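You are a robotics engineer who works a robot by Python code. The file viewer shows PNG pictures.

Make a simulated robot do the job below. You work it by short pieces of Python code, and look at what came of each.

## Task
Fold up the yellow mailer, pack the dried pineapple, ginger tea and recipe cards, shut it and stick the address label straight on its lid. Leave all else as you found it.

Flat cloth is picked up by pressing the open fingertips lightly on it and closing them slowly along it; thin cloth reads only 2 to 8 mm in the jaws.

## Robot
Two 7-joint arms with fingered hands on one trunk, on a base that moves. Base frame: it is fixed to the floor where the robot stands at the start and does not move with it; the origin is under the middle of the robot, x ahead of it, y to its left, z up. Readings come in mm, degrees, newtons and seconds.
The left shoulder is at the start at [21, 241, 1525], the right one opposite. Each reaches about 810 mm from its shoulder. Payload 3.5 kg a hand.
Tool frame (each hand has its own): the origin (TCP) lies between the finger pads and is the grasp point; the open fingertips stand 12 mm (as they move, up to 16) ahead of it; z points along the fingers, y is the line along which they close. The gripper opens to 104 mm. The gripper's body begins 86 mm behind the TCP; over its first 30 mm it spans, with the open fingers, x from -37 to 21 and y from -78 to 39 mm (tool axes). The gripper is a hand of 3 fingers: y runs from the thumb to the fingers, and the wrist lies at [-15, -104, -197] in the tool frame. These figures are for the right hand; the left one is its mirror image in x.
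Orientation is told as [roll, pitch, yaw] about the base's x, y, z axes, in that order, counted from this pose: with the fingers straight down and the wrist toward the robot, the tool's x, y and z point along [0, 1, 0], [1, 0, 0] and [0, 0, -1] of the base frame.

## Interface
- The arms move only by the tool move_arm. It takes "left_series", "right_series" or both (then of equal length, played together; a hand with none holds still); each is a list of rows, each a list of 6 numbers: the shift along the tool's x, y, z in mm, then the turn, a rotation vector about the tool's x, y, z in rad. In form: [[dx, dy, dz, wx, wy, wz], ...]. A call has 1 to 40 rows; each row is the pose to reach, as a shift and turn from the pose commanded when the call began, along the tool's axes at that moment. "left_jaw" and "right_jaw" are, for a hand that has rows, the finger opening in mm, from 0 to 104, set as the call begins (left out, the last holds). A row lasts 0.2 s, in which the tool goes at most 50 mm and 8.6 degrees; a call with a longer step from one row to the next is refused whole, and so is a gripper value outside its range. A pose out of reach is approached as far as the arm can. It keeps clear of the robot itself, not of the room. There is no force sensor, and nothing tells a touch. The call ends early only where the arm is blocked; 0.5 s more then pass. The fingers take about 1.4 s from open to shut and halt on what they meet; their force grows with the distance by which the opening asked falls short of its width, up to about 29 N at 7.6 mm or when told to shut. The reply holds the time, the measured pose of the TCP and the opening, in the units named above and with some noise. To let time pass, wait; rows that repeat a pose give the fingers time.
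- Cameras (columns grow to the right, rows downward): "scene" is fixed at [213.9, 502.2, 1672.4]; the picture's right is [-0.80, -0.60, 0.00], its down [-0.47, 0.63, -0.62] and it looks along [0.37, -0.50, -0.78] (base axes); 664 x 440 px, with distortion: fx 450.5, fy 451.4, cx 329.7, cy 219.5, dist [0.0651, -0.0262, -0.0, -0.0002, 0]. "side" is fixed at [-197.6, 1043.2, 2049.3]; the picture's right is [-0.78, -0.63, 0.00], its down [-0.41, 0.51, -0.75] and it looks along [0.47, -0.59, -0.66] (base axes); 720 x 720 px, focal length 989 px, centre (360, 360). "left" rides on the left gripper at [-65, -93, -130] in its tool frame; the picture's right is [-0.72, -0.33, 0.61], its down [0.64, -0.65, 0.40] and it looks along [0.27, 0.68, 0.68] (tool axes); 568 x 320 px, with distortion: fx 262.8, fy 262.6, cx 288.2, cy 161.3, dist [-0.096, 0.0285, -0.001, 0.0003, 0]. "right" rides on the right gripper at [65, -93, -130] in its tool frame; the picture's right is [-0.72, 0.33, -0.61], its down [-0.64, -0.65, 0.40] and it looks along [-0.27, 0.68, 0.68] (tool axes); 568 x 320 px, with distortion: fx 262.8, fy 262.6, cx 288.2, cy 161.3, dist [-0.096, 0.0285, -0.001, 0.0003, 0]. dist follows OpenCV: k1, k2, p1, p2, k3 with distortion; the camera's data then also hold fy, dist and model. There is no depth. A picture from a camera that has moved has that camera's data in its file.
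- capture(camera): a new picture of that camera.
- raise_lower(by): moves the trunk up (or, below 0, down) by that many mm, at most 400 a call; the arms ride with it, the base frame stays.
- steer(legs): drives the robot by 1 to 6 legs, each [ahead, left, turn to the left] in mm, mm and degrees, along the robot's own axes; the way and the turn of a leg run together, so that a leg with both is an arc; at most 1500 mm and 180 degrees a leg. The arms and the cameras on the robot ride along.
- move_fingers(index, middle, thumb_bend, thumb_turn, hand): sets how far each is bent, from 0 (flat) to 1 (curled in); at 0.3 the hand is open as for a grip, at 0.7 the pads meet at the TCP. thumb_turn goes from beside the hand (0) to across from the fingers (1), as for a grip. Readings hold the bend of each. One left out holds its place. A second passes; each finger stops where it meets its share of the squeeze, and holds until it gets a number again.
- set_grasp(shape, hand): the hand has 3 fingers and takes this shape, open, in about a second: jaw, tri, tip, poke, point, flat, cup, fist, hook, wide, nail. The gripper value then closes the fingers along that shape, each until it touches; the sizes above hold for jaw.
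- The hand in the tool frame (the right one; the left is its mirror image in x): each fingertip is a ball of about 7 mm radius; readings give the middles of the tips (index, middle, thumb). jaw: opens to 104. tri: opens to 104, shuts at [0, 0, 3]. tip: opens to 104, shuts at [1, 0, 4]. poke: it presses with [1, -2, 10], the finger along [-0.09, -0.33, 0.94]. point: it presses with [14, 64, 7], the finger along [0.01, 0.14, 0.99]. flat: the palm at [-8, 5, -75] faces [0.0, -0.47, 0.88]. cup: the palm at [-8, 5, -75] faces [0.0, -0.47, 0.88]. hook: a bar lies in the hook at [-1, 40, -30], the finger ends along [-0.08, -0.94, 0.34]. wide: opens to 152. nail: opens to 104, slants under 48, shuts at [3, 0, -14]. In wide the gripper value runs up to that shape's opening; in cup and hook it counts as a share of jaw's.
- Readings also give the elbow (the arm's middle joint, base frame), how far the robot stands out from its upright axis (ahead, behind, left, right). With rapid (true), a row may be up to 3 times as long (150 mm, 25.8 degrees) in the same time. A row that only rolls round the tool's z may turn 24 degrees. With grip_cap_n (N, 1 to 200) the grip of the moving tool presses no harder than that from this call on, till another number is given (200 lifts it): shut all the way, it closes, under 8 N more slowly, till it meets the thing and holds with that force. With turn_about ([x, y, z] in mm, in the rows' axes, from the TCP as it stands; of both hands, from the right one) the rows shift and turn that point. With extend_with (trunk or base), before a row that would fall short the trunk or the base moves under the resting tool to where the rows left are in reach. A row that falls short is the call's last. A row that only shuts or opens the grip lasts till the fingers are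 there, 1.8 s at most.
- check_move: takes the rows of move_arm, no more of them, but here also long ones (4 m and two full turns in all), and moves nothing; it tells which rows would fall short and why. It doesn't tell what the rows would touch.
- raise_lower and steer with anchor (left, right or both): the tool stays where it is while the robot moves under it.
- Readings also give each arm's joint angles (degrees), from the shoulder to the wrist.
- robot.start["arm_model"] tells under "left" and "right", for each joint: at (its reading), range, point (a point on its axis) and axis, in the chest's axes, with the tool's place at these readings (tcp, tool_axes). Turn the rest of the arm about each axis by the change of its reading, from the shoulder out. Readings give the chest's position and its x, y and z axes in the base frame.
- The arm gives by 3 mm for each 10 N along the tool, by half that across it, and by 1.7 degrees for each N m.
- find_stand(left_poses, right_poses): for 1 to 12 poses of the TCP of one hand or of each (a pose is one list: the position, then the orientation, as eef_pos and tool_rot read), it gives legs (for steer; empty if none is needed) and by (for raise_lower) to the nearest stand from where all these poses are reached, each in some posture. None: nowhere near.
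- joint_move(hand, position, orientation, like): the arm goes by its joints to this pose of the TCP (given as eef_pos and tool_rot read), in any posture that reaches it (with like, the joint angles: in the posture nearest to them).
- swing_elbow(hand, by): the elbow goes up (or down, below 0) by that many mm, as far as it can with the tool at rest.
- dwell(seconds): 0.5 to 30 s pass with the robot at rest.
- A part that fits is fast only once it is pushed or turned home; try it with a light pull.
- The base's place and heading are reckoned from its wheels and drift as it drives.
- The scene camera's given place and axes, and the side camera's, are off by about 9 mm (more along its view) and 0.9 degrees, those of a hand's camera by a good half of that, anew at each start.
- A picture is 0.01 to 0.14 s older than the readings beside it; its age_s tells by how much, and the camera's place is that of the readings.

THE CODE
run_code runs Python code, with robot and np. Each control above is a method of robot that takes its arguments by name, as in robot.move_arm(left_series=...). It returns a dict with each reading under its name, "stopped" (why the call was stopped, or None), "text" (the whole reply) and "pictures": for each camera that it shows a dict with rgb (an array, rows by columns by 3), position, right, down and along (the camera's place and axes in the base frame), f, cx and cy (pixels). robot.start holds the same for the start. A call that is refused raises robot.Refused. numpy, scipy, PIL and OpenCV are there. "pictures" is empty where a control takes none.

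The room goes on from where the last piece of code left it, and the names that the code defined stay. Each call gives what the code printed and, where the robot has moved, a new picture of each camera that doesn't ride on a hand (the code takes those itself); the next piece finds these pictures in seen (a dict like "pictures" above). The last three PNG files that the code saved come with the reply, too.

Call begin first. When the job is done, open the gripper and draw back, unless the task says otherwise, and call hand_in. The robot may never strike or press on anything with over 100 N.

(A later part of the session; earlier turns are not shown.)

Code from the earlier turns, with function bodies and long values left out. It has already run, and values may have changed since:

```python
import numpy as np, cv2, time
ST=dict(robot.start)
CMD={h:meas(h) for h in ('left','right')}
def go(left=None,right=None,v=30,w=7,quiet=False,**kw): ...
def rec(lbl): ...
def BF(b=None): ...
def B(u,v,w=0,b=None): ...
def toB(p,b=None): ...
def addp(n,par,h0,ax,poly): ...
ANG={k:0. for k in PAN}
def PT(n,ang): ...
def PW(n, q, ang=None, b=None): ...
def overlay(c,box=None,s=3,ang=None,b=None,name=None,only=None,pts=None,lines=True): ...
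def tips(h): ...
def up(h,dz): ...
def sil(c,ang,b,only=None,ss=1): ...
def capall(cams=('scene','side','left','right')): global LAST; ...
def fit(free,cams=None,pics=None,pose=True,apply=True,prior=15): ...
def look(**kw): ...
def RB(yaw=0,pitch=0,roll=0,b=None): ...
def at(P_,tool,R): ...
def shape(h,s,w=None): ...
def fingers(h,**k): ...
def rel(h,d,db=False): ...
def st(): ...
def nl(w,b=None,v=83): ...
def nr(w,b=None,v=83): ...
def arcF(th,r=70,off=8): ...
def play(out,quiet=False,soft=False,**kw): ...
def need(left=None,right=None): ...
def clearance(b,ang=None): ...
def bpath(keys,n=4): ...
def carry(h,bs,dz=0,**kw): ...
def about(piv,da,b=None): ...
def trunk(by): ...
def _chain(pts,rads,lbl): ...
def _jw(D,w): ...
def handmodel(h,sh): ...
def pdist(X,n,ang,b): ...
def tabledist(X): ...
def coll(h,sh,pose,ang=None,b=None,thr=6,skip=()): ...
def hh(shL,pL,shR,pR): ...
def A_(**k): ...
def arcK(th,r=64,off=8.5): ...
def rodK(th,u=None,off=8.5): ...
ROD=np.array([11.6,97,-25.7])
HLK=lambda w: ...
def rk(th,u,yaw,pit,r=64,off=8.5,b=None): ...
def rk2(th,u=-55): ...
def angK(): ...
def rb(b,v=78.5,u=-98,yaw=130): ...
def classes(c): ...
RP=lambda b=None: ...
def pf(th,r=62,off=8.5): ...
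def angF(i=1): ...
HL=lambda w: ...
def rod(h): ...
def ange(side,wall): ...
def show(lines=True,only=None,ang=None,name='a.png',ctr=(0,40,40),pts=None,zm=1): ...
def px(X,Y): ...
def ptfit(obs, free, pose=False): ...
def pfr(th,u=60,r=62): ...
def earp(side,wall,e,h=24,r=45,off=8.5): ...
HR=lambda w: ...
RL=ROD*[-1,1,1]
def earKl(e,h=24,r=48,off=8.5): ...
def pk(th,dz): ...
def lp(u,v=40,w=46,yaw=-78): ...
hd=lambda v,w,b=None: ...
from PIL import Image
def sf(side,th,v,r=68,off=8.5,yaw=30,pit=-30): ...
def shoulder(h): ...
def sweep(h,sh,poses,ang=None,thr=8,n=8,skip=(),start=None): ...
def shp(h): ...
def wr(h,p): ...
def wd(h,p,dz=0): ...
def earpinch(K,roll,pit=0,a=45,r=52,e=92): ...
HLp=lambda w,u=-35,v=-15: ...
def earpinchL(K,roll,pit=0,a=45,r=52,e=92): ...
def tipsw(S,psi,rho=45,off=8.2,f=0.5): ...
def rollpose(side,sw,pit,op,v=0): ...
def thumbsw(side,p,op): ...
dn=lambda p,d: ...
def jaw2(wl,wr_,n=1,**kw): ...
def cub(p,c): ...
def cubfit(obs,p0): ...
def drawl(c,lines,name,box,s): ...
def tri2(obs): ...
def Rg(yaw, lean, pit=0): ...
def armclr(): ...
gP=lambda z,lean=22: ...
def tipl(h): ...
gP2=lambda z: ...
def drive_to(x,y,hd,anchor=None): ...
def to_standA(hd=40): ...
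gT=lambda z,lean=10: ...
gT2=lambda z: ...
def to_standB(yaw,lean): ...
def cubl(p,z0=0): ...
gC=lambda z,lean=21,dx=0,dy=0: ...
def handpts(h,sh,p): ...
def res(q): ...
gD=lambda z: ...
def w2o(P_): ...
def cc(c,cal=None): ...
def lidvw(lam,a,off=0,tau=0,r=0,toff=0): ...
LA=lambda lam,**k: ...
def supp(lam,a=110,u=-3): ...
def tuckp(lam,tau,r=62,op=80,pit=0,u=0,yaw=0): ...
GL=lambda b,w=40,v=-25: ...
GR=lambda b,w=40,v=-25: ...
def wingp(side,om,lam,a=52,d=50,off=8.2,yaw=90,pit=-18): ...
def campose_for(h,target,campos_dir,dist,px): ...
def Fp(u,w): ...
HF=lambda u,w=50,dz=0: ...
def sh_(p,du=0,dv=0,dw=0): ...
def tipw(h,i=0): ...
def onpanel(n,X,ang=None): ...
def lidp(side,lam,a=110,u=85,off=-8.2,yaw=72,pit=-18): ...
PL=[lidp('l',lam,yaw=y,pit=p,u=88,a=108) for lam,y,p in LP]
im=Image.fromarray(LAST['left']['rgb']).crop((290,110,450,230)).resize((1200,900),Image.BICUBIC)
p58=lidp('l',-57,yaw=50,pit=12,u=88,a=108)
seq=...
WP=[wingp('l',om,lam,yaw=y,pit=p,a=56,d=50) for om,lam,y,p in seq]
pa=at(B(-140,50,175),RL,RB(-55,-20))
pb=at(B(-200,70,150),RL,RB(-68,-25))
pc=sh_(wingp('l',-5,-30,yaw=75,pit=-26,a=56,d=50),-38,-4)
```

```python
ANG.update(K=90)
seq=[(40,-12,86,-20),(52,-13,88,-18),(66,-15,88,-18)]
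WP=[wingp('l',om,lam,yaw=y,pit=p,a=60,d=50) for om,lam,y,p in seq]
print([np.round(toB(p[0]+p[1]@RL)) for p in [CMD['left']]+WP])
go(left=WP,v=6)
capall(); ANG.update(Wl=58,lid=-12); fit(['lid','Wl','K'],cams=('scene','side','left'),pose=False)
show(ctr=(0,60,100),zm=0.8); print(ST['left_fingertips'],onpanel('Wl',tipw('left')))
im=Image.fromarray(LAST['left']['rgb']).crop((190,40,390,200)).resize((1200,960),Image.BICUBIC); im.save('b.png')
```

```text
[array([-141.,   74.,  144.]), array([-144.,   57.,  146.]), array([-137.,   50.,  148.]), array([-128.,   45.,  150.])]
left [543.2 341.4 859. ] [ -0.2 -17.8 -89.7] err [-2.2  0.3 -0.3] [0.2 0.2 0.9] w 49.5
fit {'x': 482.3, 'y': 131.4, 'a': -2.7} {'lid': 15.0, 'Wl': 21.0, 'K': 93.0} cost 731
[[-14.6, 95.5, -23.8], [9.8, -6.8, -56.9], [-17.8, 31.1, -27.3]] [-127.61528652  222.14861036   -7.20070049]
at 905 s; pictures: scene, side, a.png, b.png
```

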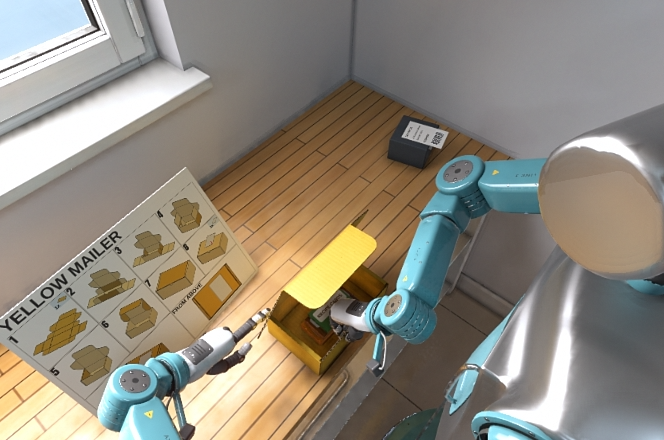

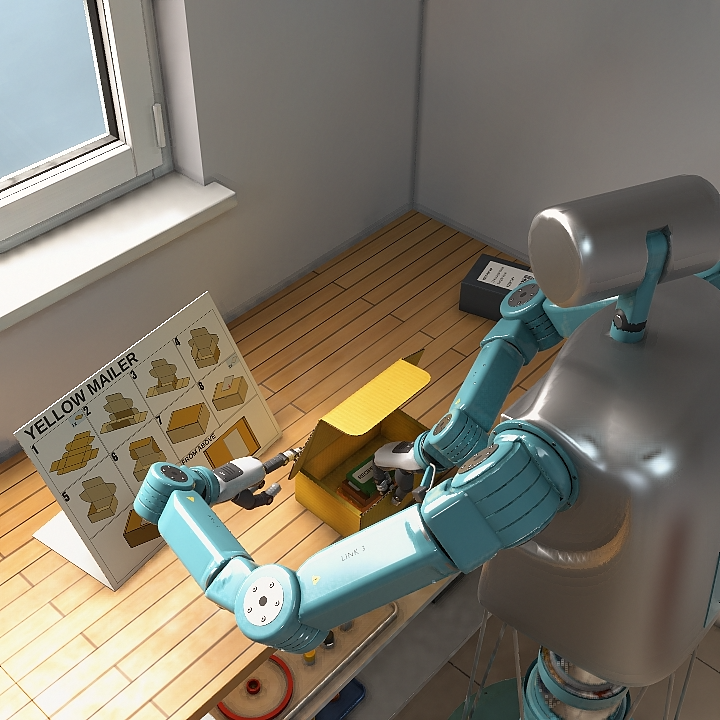

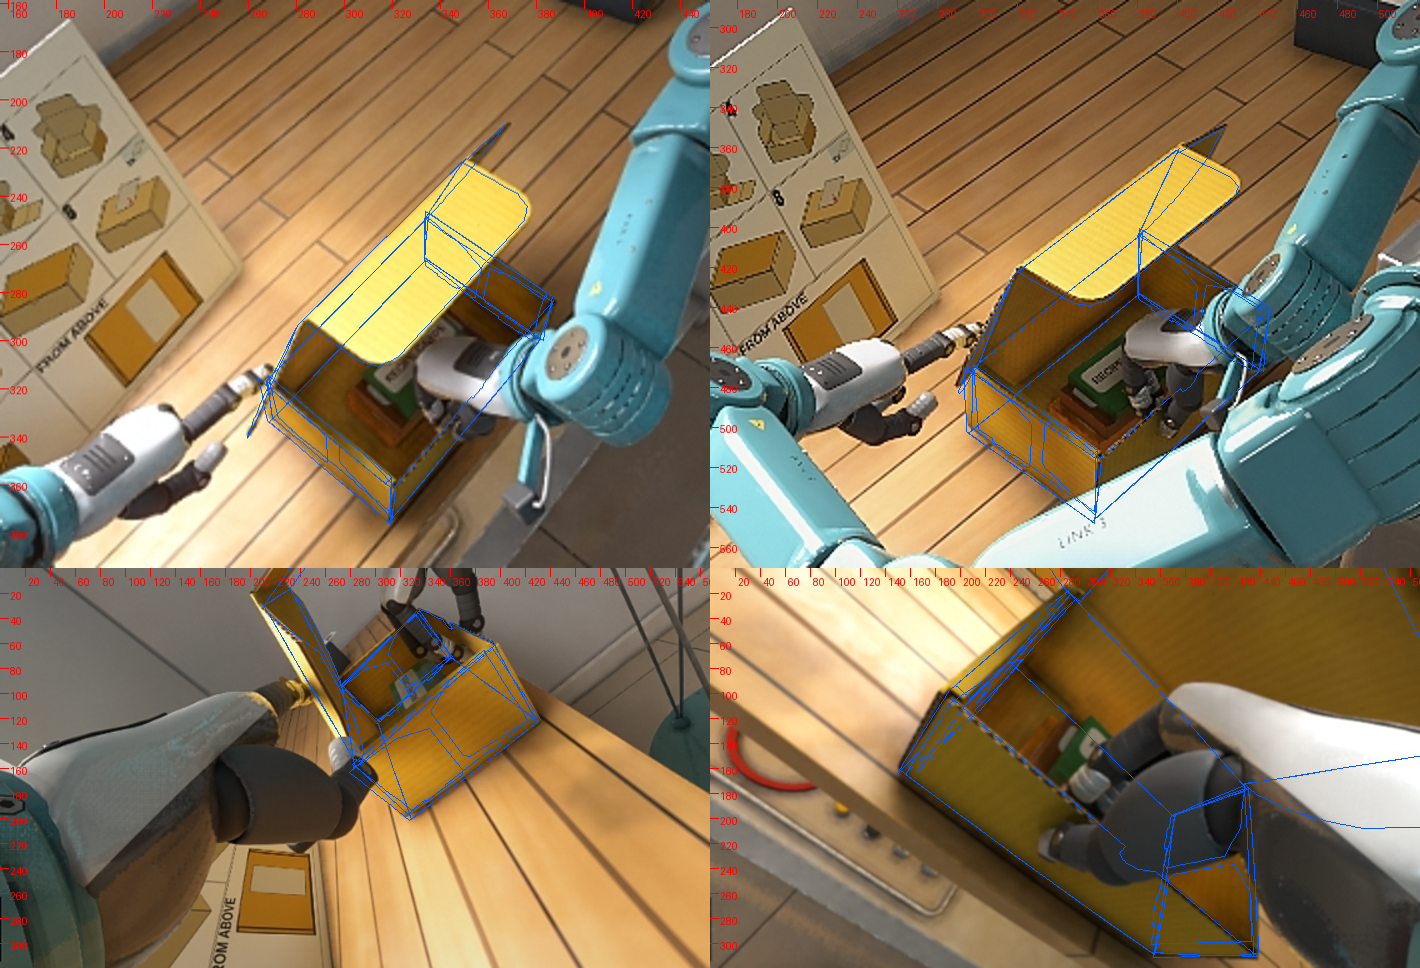

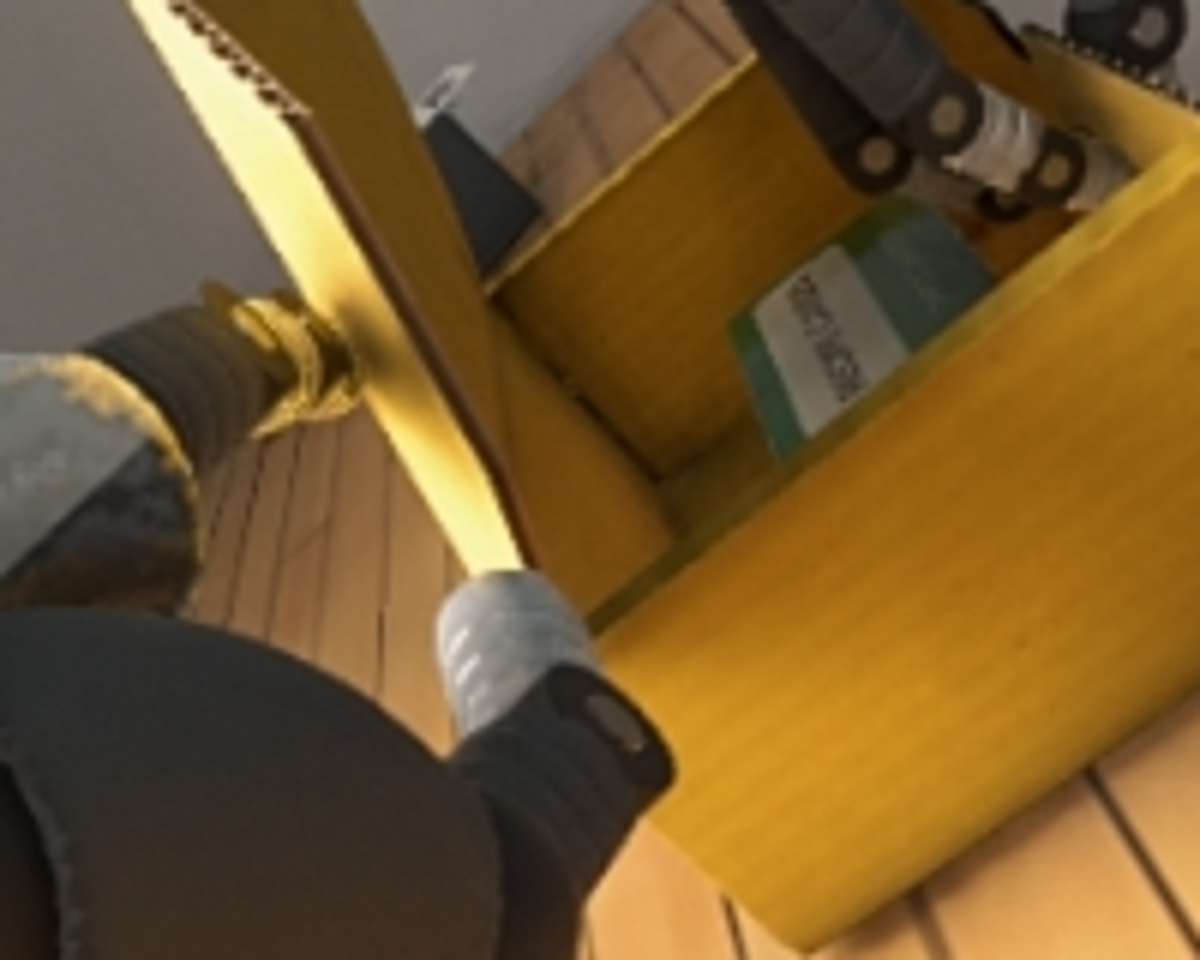

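```python
ANG.update(K=87)
back=[at(B(-150,62,146),RL,RB(-85,-20)),at(B(-160,84,142),RL,RB(-80,-22)),at(B(-192,84,142),RL,RB(-76,-22))]
go(left=back,v=12,quiet=True)
capall(); ANG.update(Wl=12,lid=0); fit(['lid','Wl','K'],cams=('scene','side','left'),pose=False)
show(ctr=(0,60,100),zm=0.8)
```

```text
fit {'x': 482.3, 'y': 131.4, 'a': -2.7} {'lid': 3.2, 'Wl': 11.7, 'K': 90.4} cost 627
at 907 s; pictures: scene, side, a.png
```

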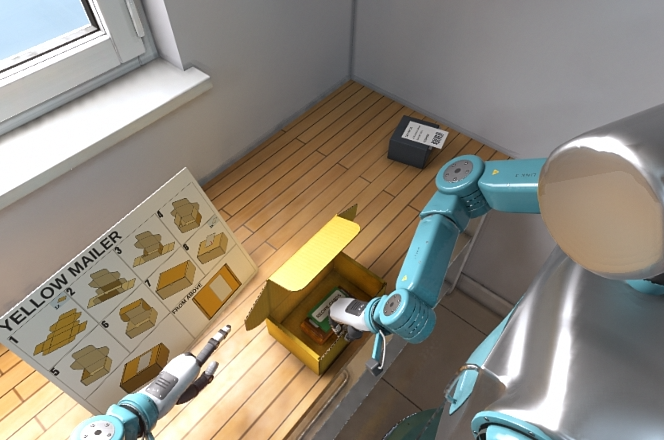

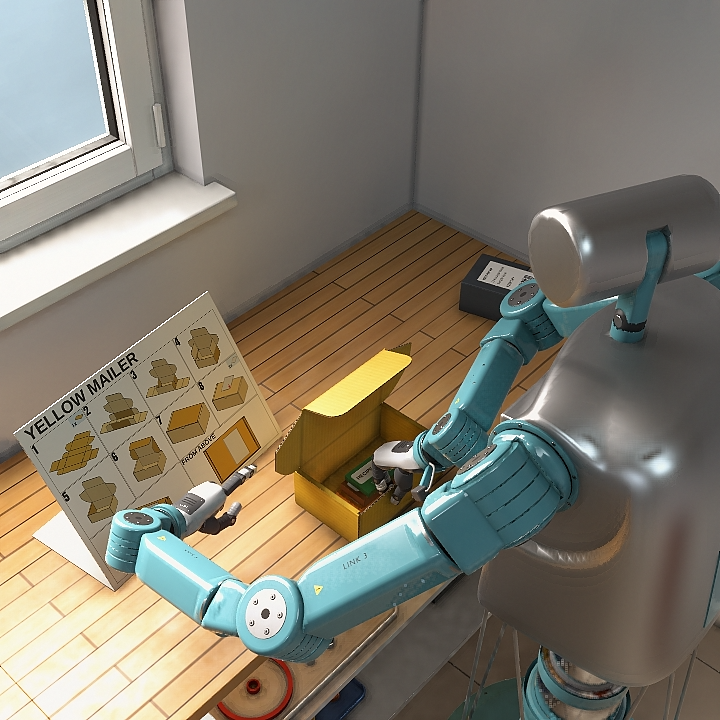

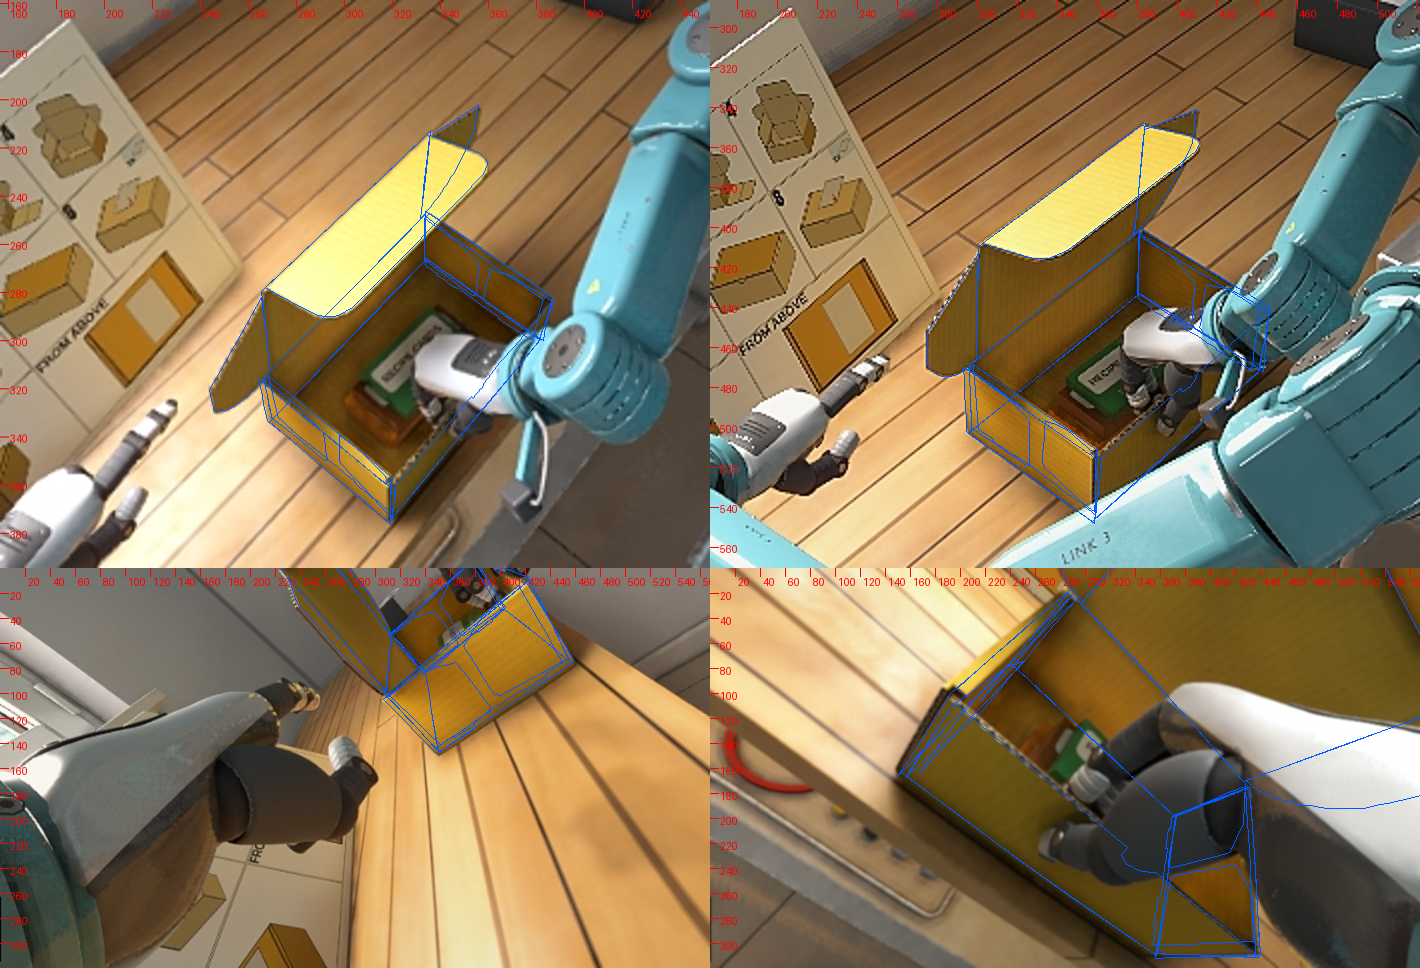

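```python
pb=at(B(-195,25,172),RL,RB(-62,-22)); pc=at(B(-100,28,178),RL,RB(-50,-22))
print(sweep('left','rod',[pb,pc,PL[0]],thr=12))
go(left=[pb,pc,PL[0]],v=30,quiet=True)
go(left=PL[1:]+[p58],v=12,quiet=True)
go(left=PL[5:0:-1],v=18,quiet=True)
capall(); ANG.update(lid=-23,K=84.5); fit(['lid','K'],cams=('scene','side'),pose=False)
show(ctr=(0,60,100),zm=0.8)
A0=dict(ANG)
def wseq(side,seq):
    out=[]
    for om,lam,K,y,p,a,d in seq:
        k0=ANG['K']; ANG['K']=K; q=wingp(side,om,lam,yaw=y,pit=p,a=a,d=d); h='left' if side=='l' else 'right'; o='right' if side=='l' else 'left'
        X=handpts(h,'rod',q); ang=LA(lam); ang['W'+side]=max(om,A0['W'+side])
        hd=hh('rod',q,2,CMD[o]) if side=='l' else hh(2,CMD[o],'rod',q)
        print(om,np.round(toB(q[0]+q[1]@(RL if side=='l' else ROD))),coll(h,'rod',q,ang,thr=10),hd[0],round(wd(h,q)),np.round((X[0][:,0]+X[1]).max()))
        ANG['K']=k0; out.append(q)
    return out
WP=wseq('l',[(-5,-30,84.5,76,-26,30,40),(12,-27,86,80,-26,30,40),(25,-22,89,84,-24,30,40),(38,-19,90,86,-22,30,40),(50,-19,90,88,-20,31,41),(62,-20,90,88,-18,34,42)])
```

```text
{}
fit {'x': 482.3, 'y': 131.4, 'a': -2.7} {'lid': -20.2, 'K': 82.5} cost 966
-5 [-139.  103.  101.] {'Wl:ind1': 8} 161 559 617.0
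12 [-141.   89.  108.] {'Wl:ind2': -1} 149 560 622.0
25 [-140.   74.  113.] {'Wl:ind2': 0} 136 555 625.0
38 [-137.   63.  116.] {'Wl:ind2': 0} 126 545 622.0
50 [-133.   55.  119.] {'Wl:ind2': 0} 117 539 623.0
62 [-127.   50.  125.] {'Wl:ind2': 0} 109 526 618.0
at 914 s; pictures: scene, side, a.png
```

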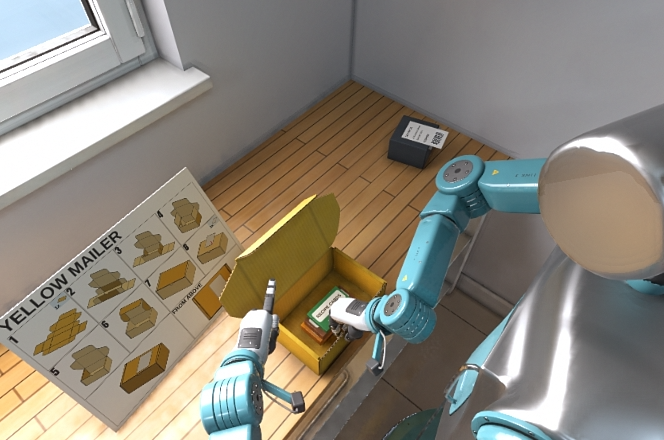

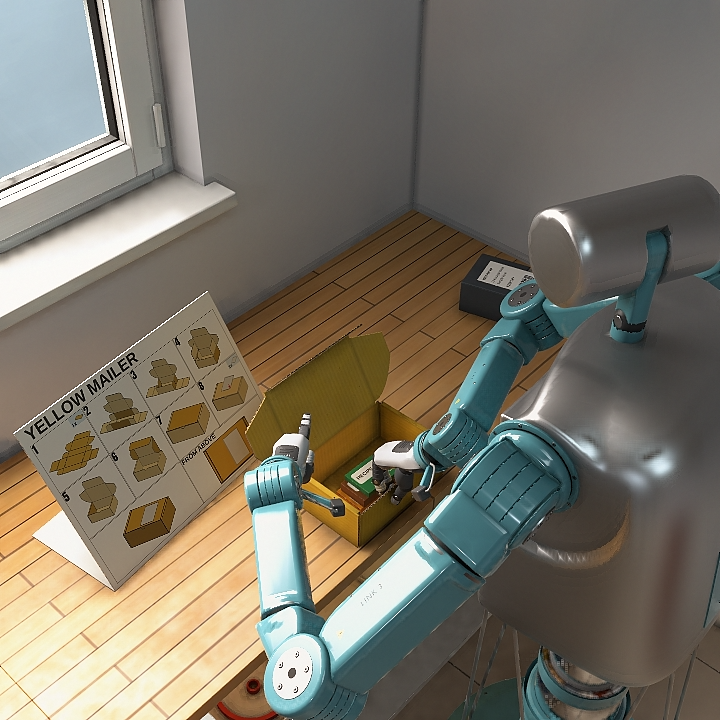

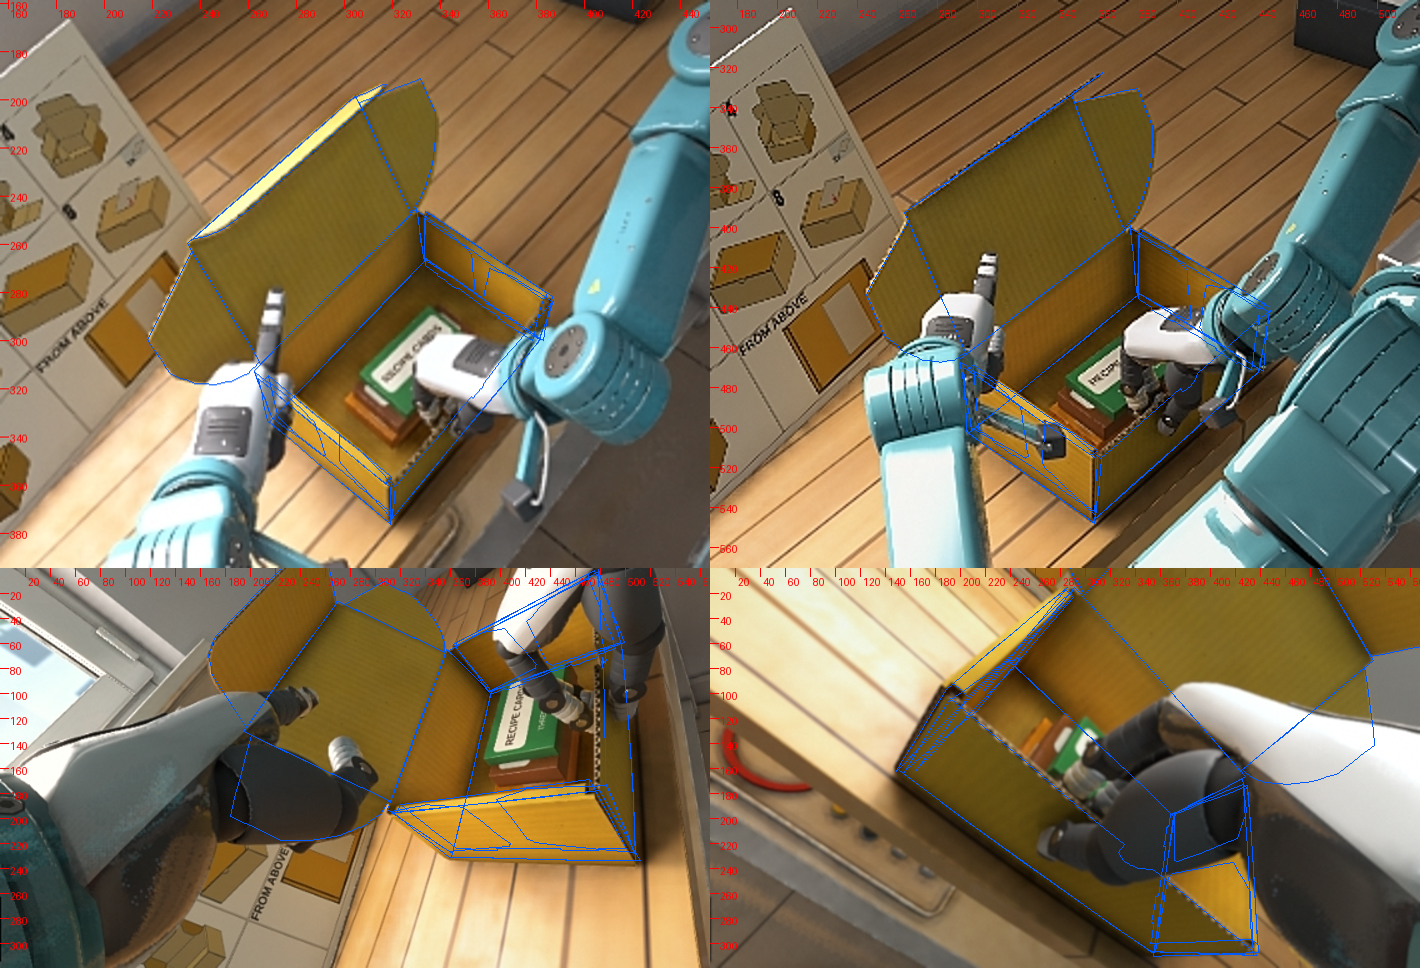

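```python
pa=at(B(-140,50,175),RL,RB(-55,-20)); pb=at(B(-200,65,140),RL,RB(-68,-25)); pc=sh_(WP[0],-48,-2)
print(sweep('left','rod',[pa,pb,pc,WP[0]],thr=12),need(left=[pa,pb,pc]+WP))
go(left=[pa,pb,pc],v=25,quiet=True)
go(left=WP[:4],v=9)
def wl(side='l',om=None,lid=None,cams=None):
    h='left' if side=='l' else 'right'
    capall()
    if om is not None: ANG['W'+side]=om
    if lid is not None: ANG['lid']=lid
    fit(['lid','W'+side,'K'],cams=cams or ('scene','side',h),pose=False)
    show(ctr=(0,60,100),zm=0.8); q=onpanel('W'+side,tipw(h)); print(ST[h+'_fingertips'][0],'d,a,off',np.round([abs(q[0])-100,q[1]-151.5,q[2]],1),'lam',round(ANG['lid']+ANG['K']-90,1))
ANG.update(K=89); wl('l',32,-15)
```

```text
{'Wl:ind2': (11, np.float64(3.75)), 'Wl:ind1': (6, np.float64(4.0))} True
left [559.  348.7 818.1] [ -0.1 -22.1 -88.1] err [-1.9  3.3 -0.8] [-0.1  0.1  0.5] w 47.8
fit {'x': 482.3, 'y': 131.4, 'a': -2.7} {'lid': -8.1, 'Wl': 27.0, 'K': 91.3} cost 550
[-10.0, 93.6, -21.7] d,a,off [ 41.   27.8 -11.1] lam -6.8
at 920 s; pictures: scene, side, a.png
```

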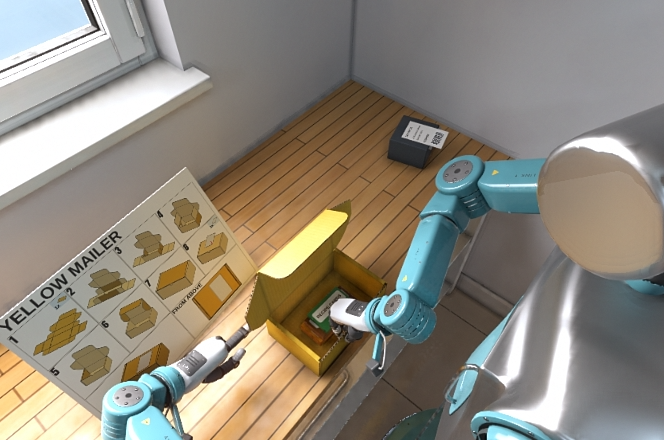

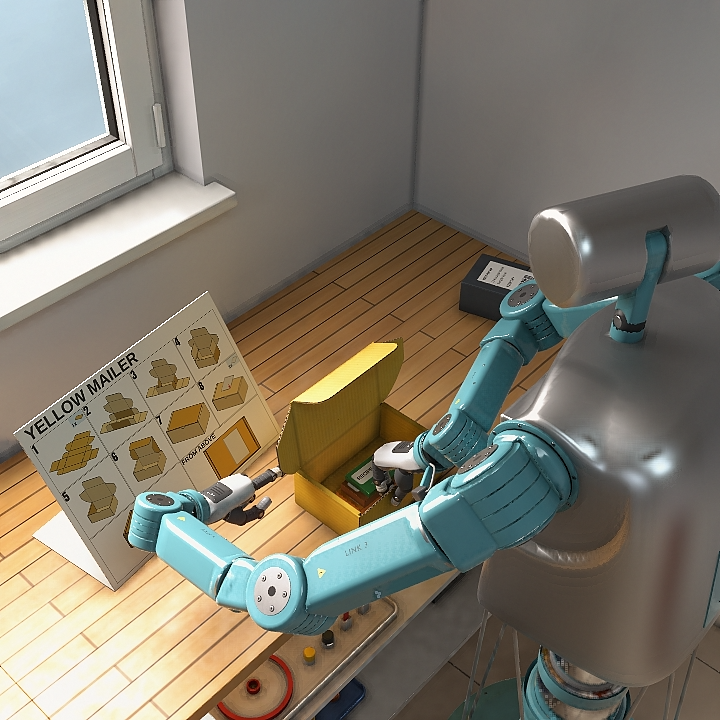

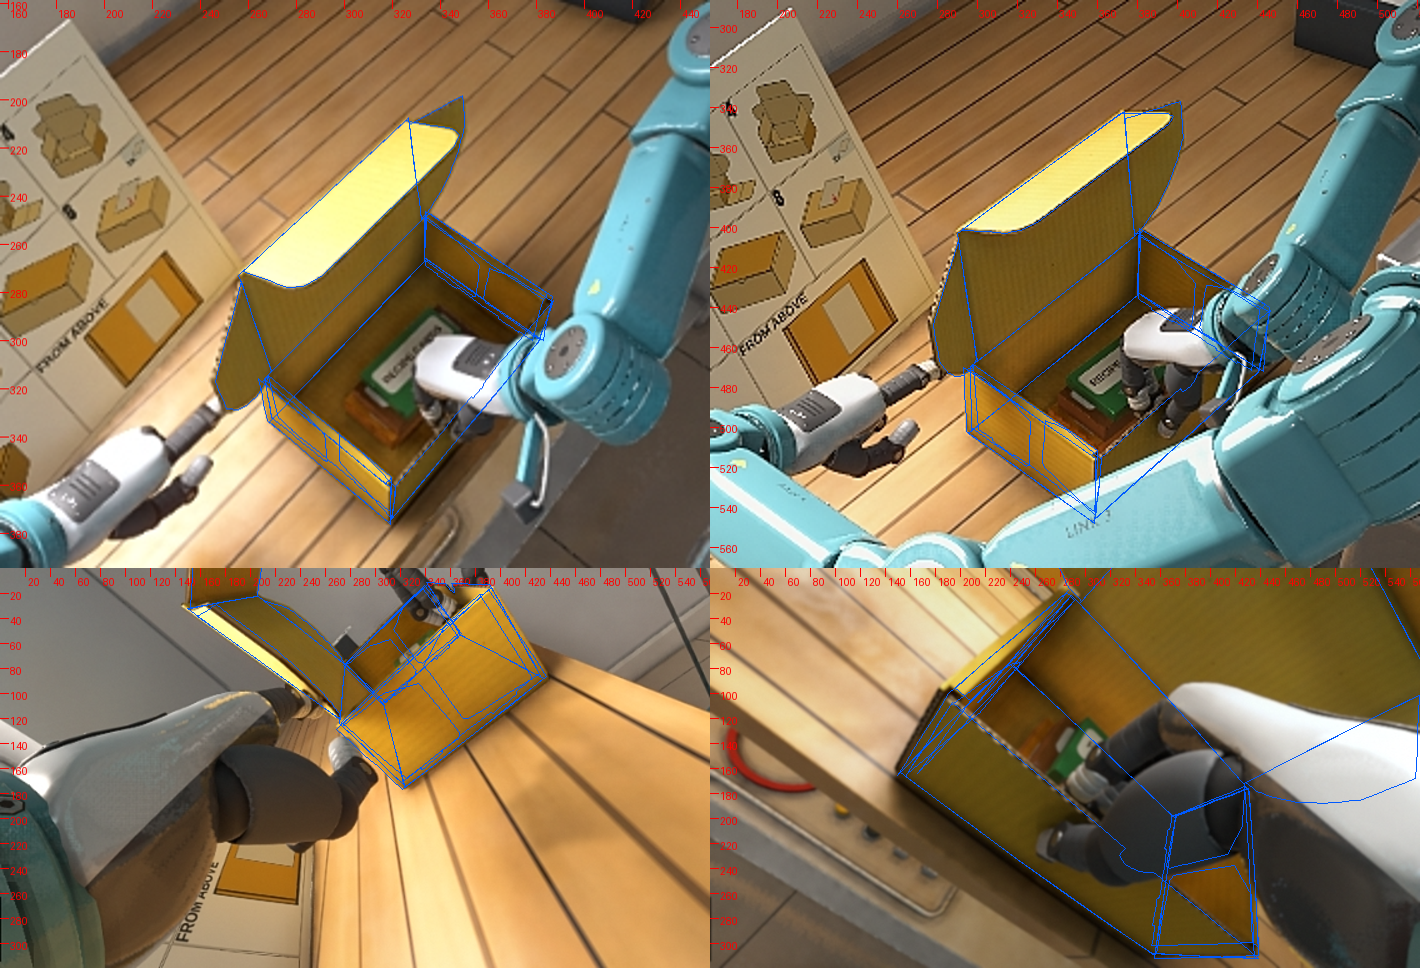

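```python
def wstep(side,om,lam=None,a=30,d=42,yaw=88,pit=-22,v=5):
    h='left' if side=='l' else 'right'
    lam=ANG['lid']+ANG['K']-90 if lam is None else lam
    q=wingp(side,om,lam,yaw=yaw,pit=pit,a=a,d=d); print('tip to',np.round(toB(q[0]+q[1]@(RL if side=='l' else ROD))),'from',np.round(toB(tipw(h))))
    go(**{h:q},v=v)
wstep('l',42,-8,a=31,d=41); wl('l',36)
im=Image.fromarray(LAST['left']['rgb']).crop((210,70,330,166)).resize((1200,960),Image.BICUBIC); im.save('b.png')
```

```text
tip to [-136.   51.  115.] from [-142.   63.  110.]
left [551.7 345.9 818.5] [ -0.2 -21.9 -89.6] err [-0.8  0.9  0.2] [0.1 0.2 1. ] w 52.2
fit {'x': 482.3, 'y': 131.4, 'a': -2.7} {'lid': -7.8, 'Wl': 40.3, 'K': 94.6} cost 735
[-11.9, 97.3, -26.1] d,a,off [ 36.6  33.8 -13.3] lam -3.3
at 921 s; pictures: scene, side, a.png, b.png
```

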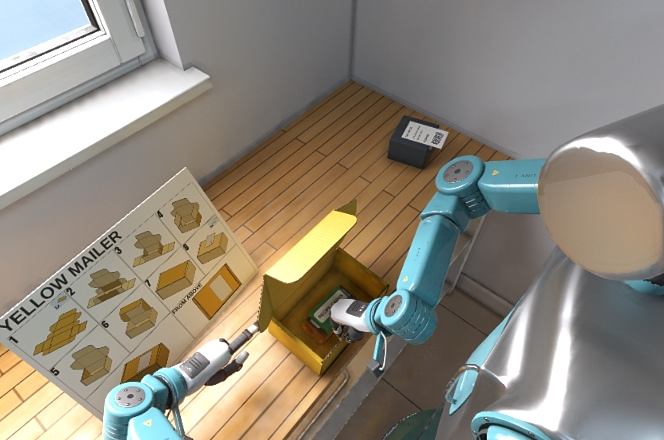

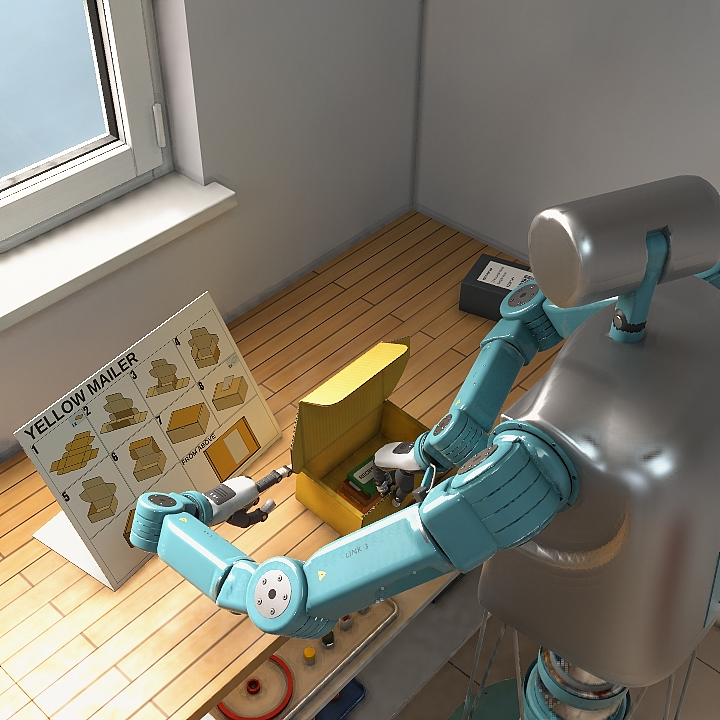

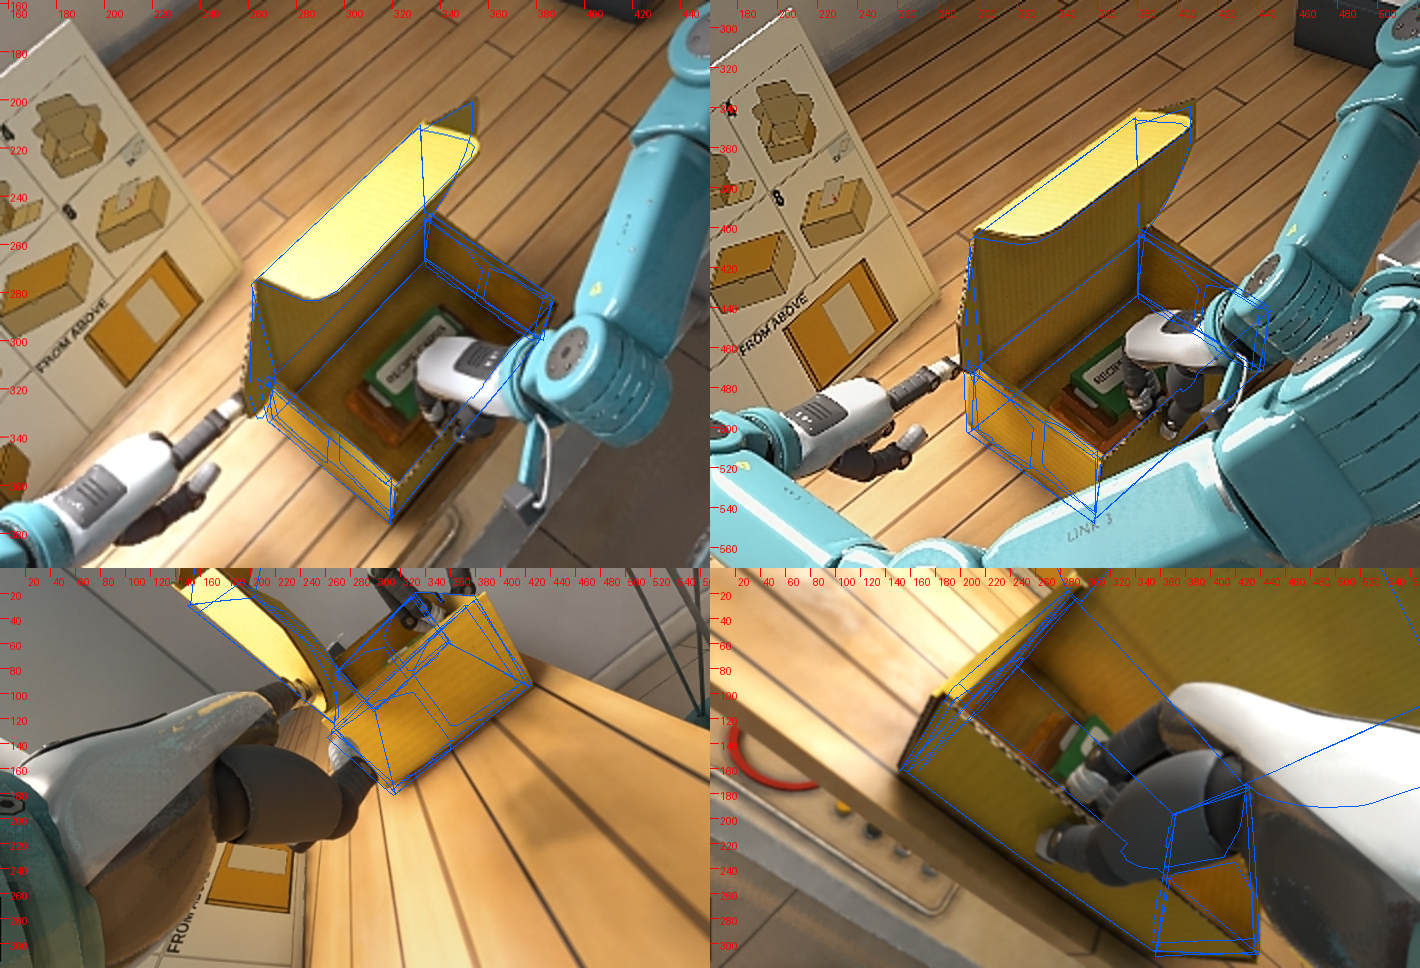

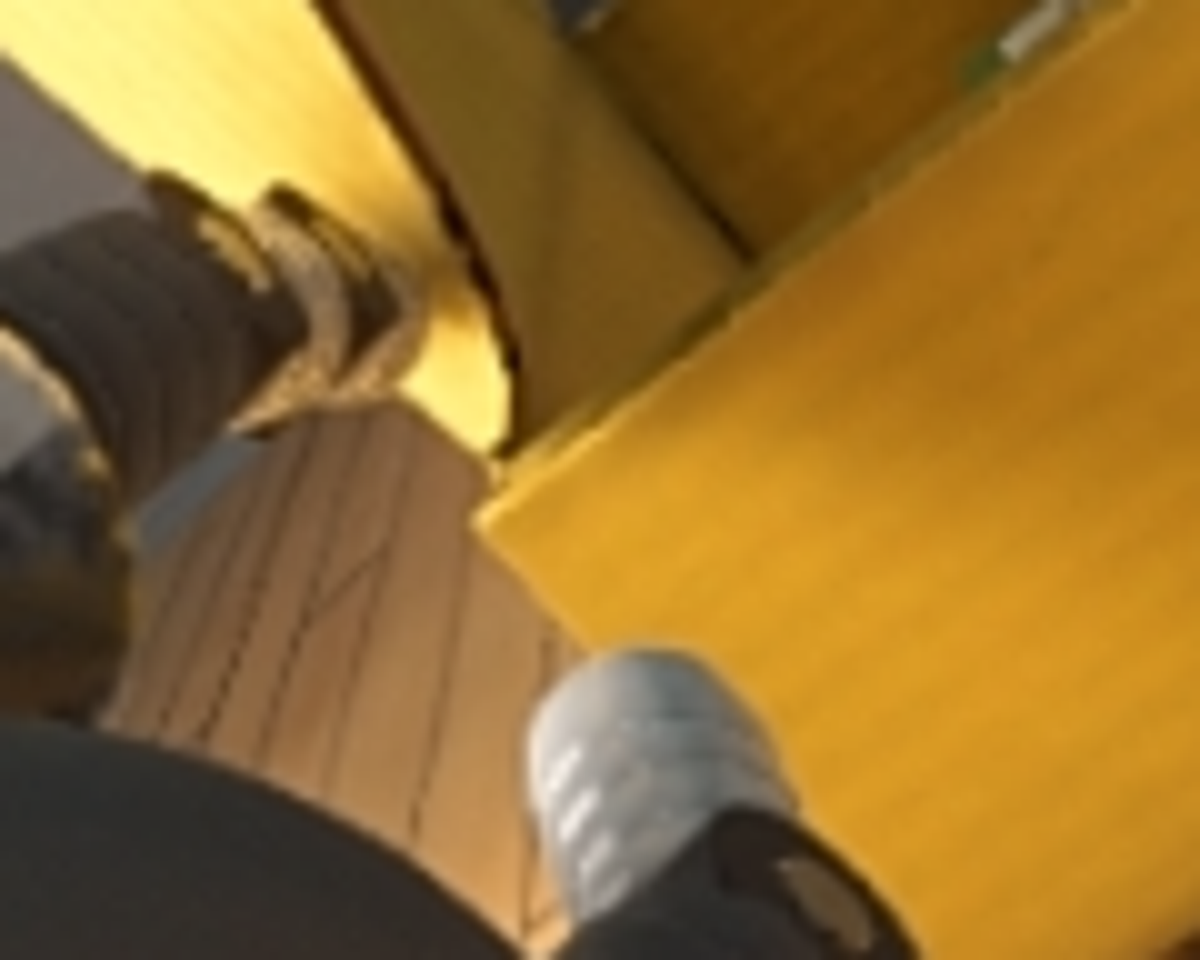

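```python
ANG.update(K=93)
wstep('l',55,-5,a=38,d=41); wstep('l',70,-6,a=44,d=43,pit=-18); wl('l',66)
im=Image.fromarray(LAST['left']['rgb']).crop((190,40,390,200)).resize((1200,960),Image.BICUBIC); im.save('b.png')
```

```text
tip to [-130.   40.  122.] from [-136.   52.  116.]
left [539.3 341.  824.2] [ -0.2 -21.8 -89.7] err [-1.9  1.2 -0.7] [0.2 0.2 0.9] w 53.3
tip to [-122.   33.  129.] from [-130.   37.  124.]
left [529.9 336.4 836.8] [  0.1 -17.7 -90.3] err [-3.6  0.1 -1.2] [ 0.3 -0.1  0.4] w 51.3
fit {'x': 482.3, 'y': 131.4, 'a': -2.7} {'lid': -14.8, 'Wl': 27.0, 'K': 90.4} cost 326
[-12.9, 97.3, -25.0] d,a,off [42.2 33.8 35.5] lam -14.4
at 923 s; pictures: scene, side, a.png, b.png
```

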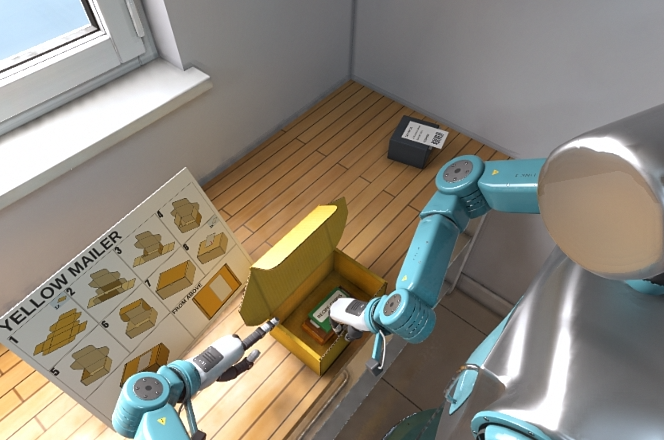

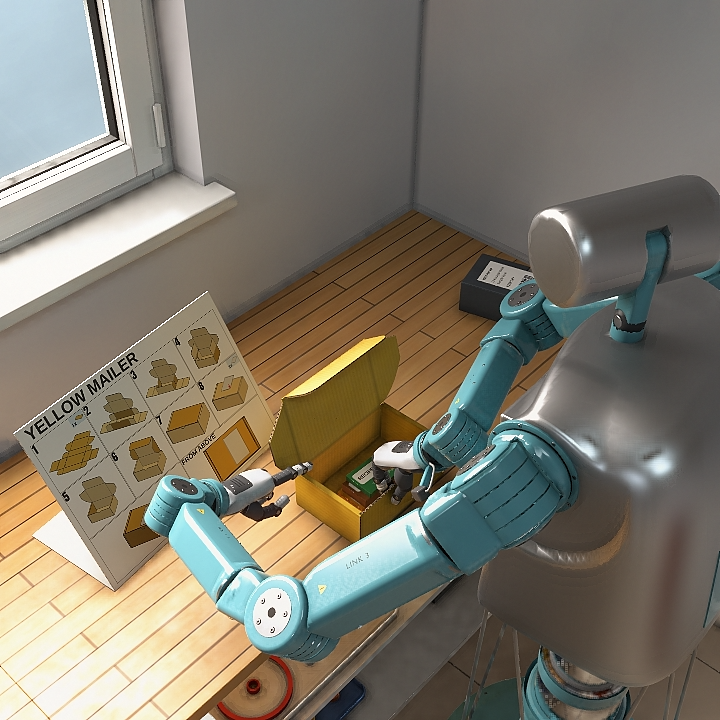

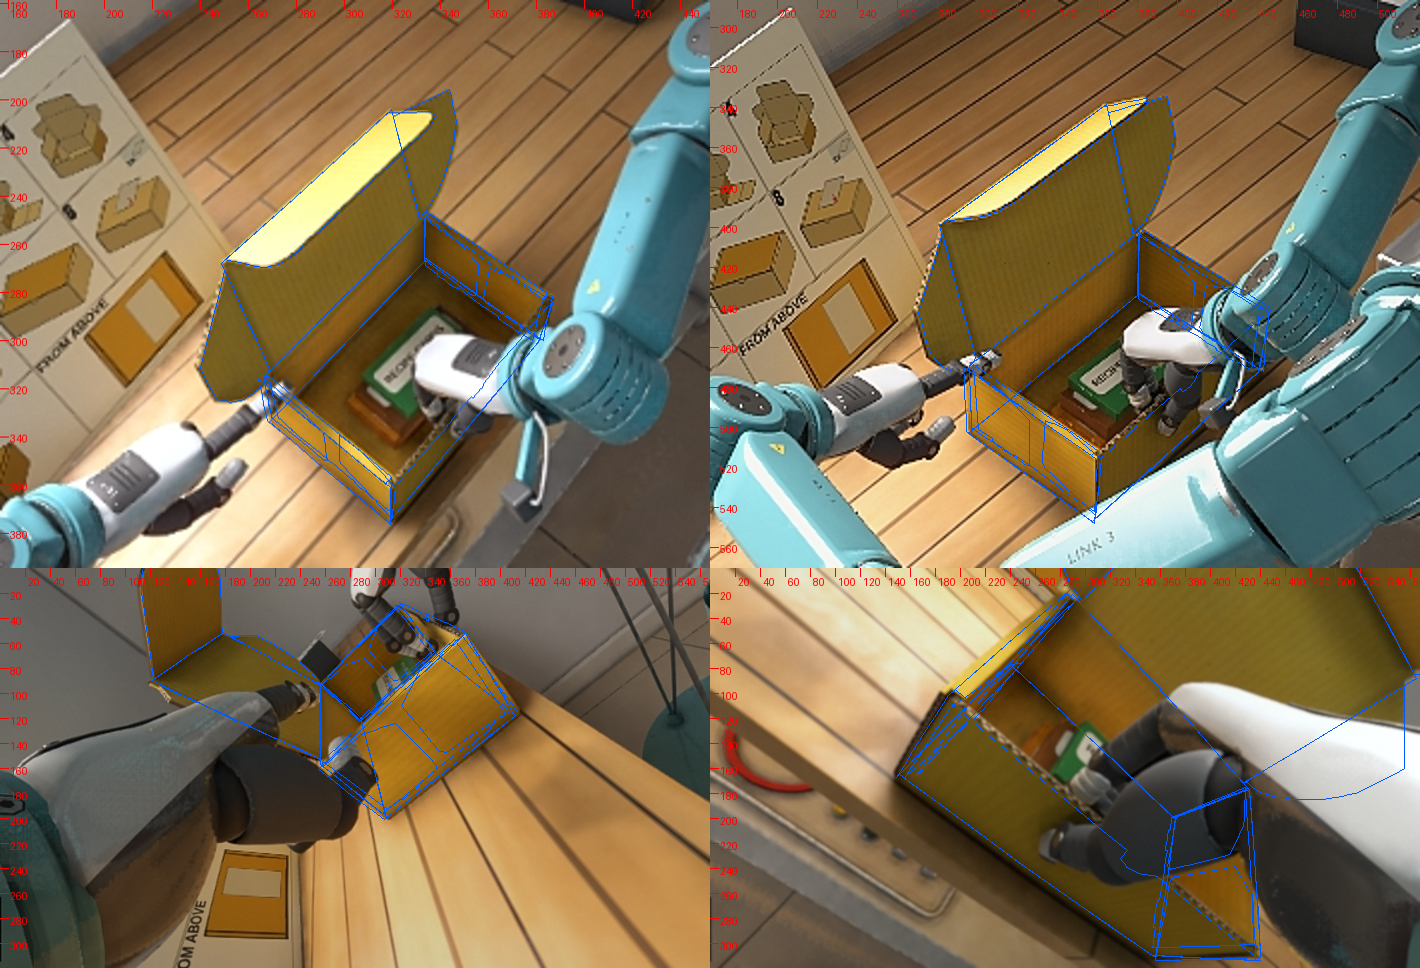

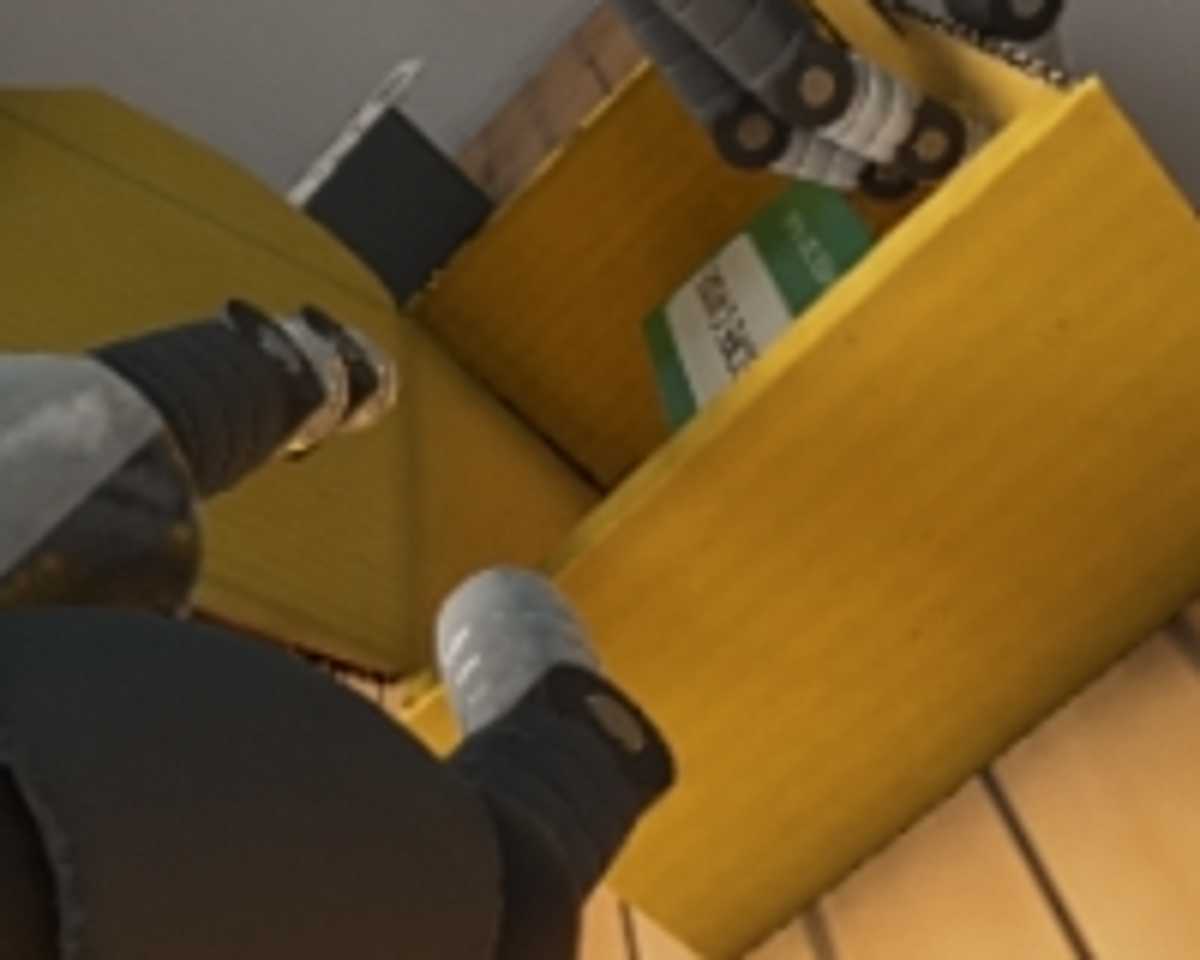

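```python
A0=dict(ANG)
WP=wseq('l',[(12,-14,90,82,-22,44,43),(27,-14,90,84,-22,44,43),(42,-9,91,86,-20,44,43),(55,-7,92,88,-18,46,43),(68,-8,92,88,-18,50,44)])
pa=at(B(-190,30,128),RL,RB(-80,-22)); pb=at(B(-190,80,125),RL,RB(-80,-22))
print(sweep('left','rod',[pa,pb,WP[0]],thr=12),need(left=[pa,pb]+WP))
go(left=[pa,pb,WP[0]],v=22,quiet=True)
go(left=WP[1:],v=7); wl('l',62,-8)
```

```text
12 [-144.   80.  124.] {} 142 543 622.0
27 [-142.   69.  127.] {'Wl:ind2': 0} 133 539 620.0
42 [-137.   53.  128.] {'Wl:ind2': 0} 118 527 613.0
55 [-131.   42.  131.] {'Wl:ind2': 0} 107 517 610.0
68 [-124.   37.  136.] {'Wl:ind2': 0} 97 508 604.0
{'Wl:ind2': (11, np.float64(3.0))} True
left [536.6 338.5 842. ] [ -0.1 -17.6 -90.2] err [-0.8  0.7 -3.1] [0.4 0.1 0.5] w 47.5
fit {'x': 482.3, 'y': 131.4, 'a': -2.7} {'lid': -6.2, 'Wl': 69.8, 'K': 93.1} cost 415
[-9.7, 91.6, -19.8] d,a,off [ 37.2  42.4 -15.9] lam -3.1
at 928 s; pictures: scene, side, a.png
```

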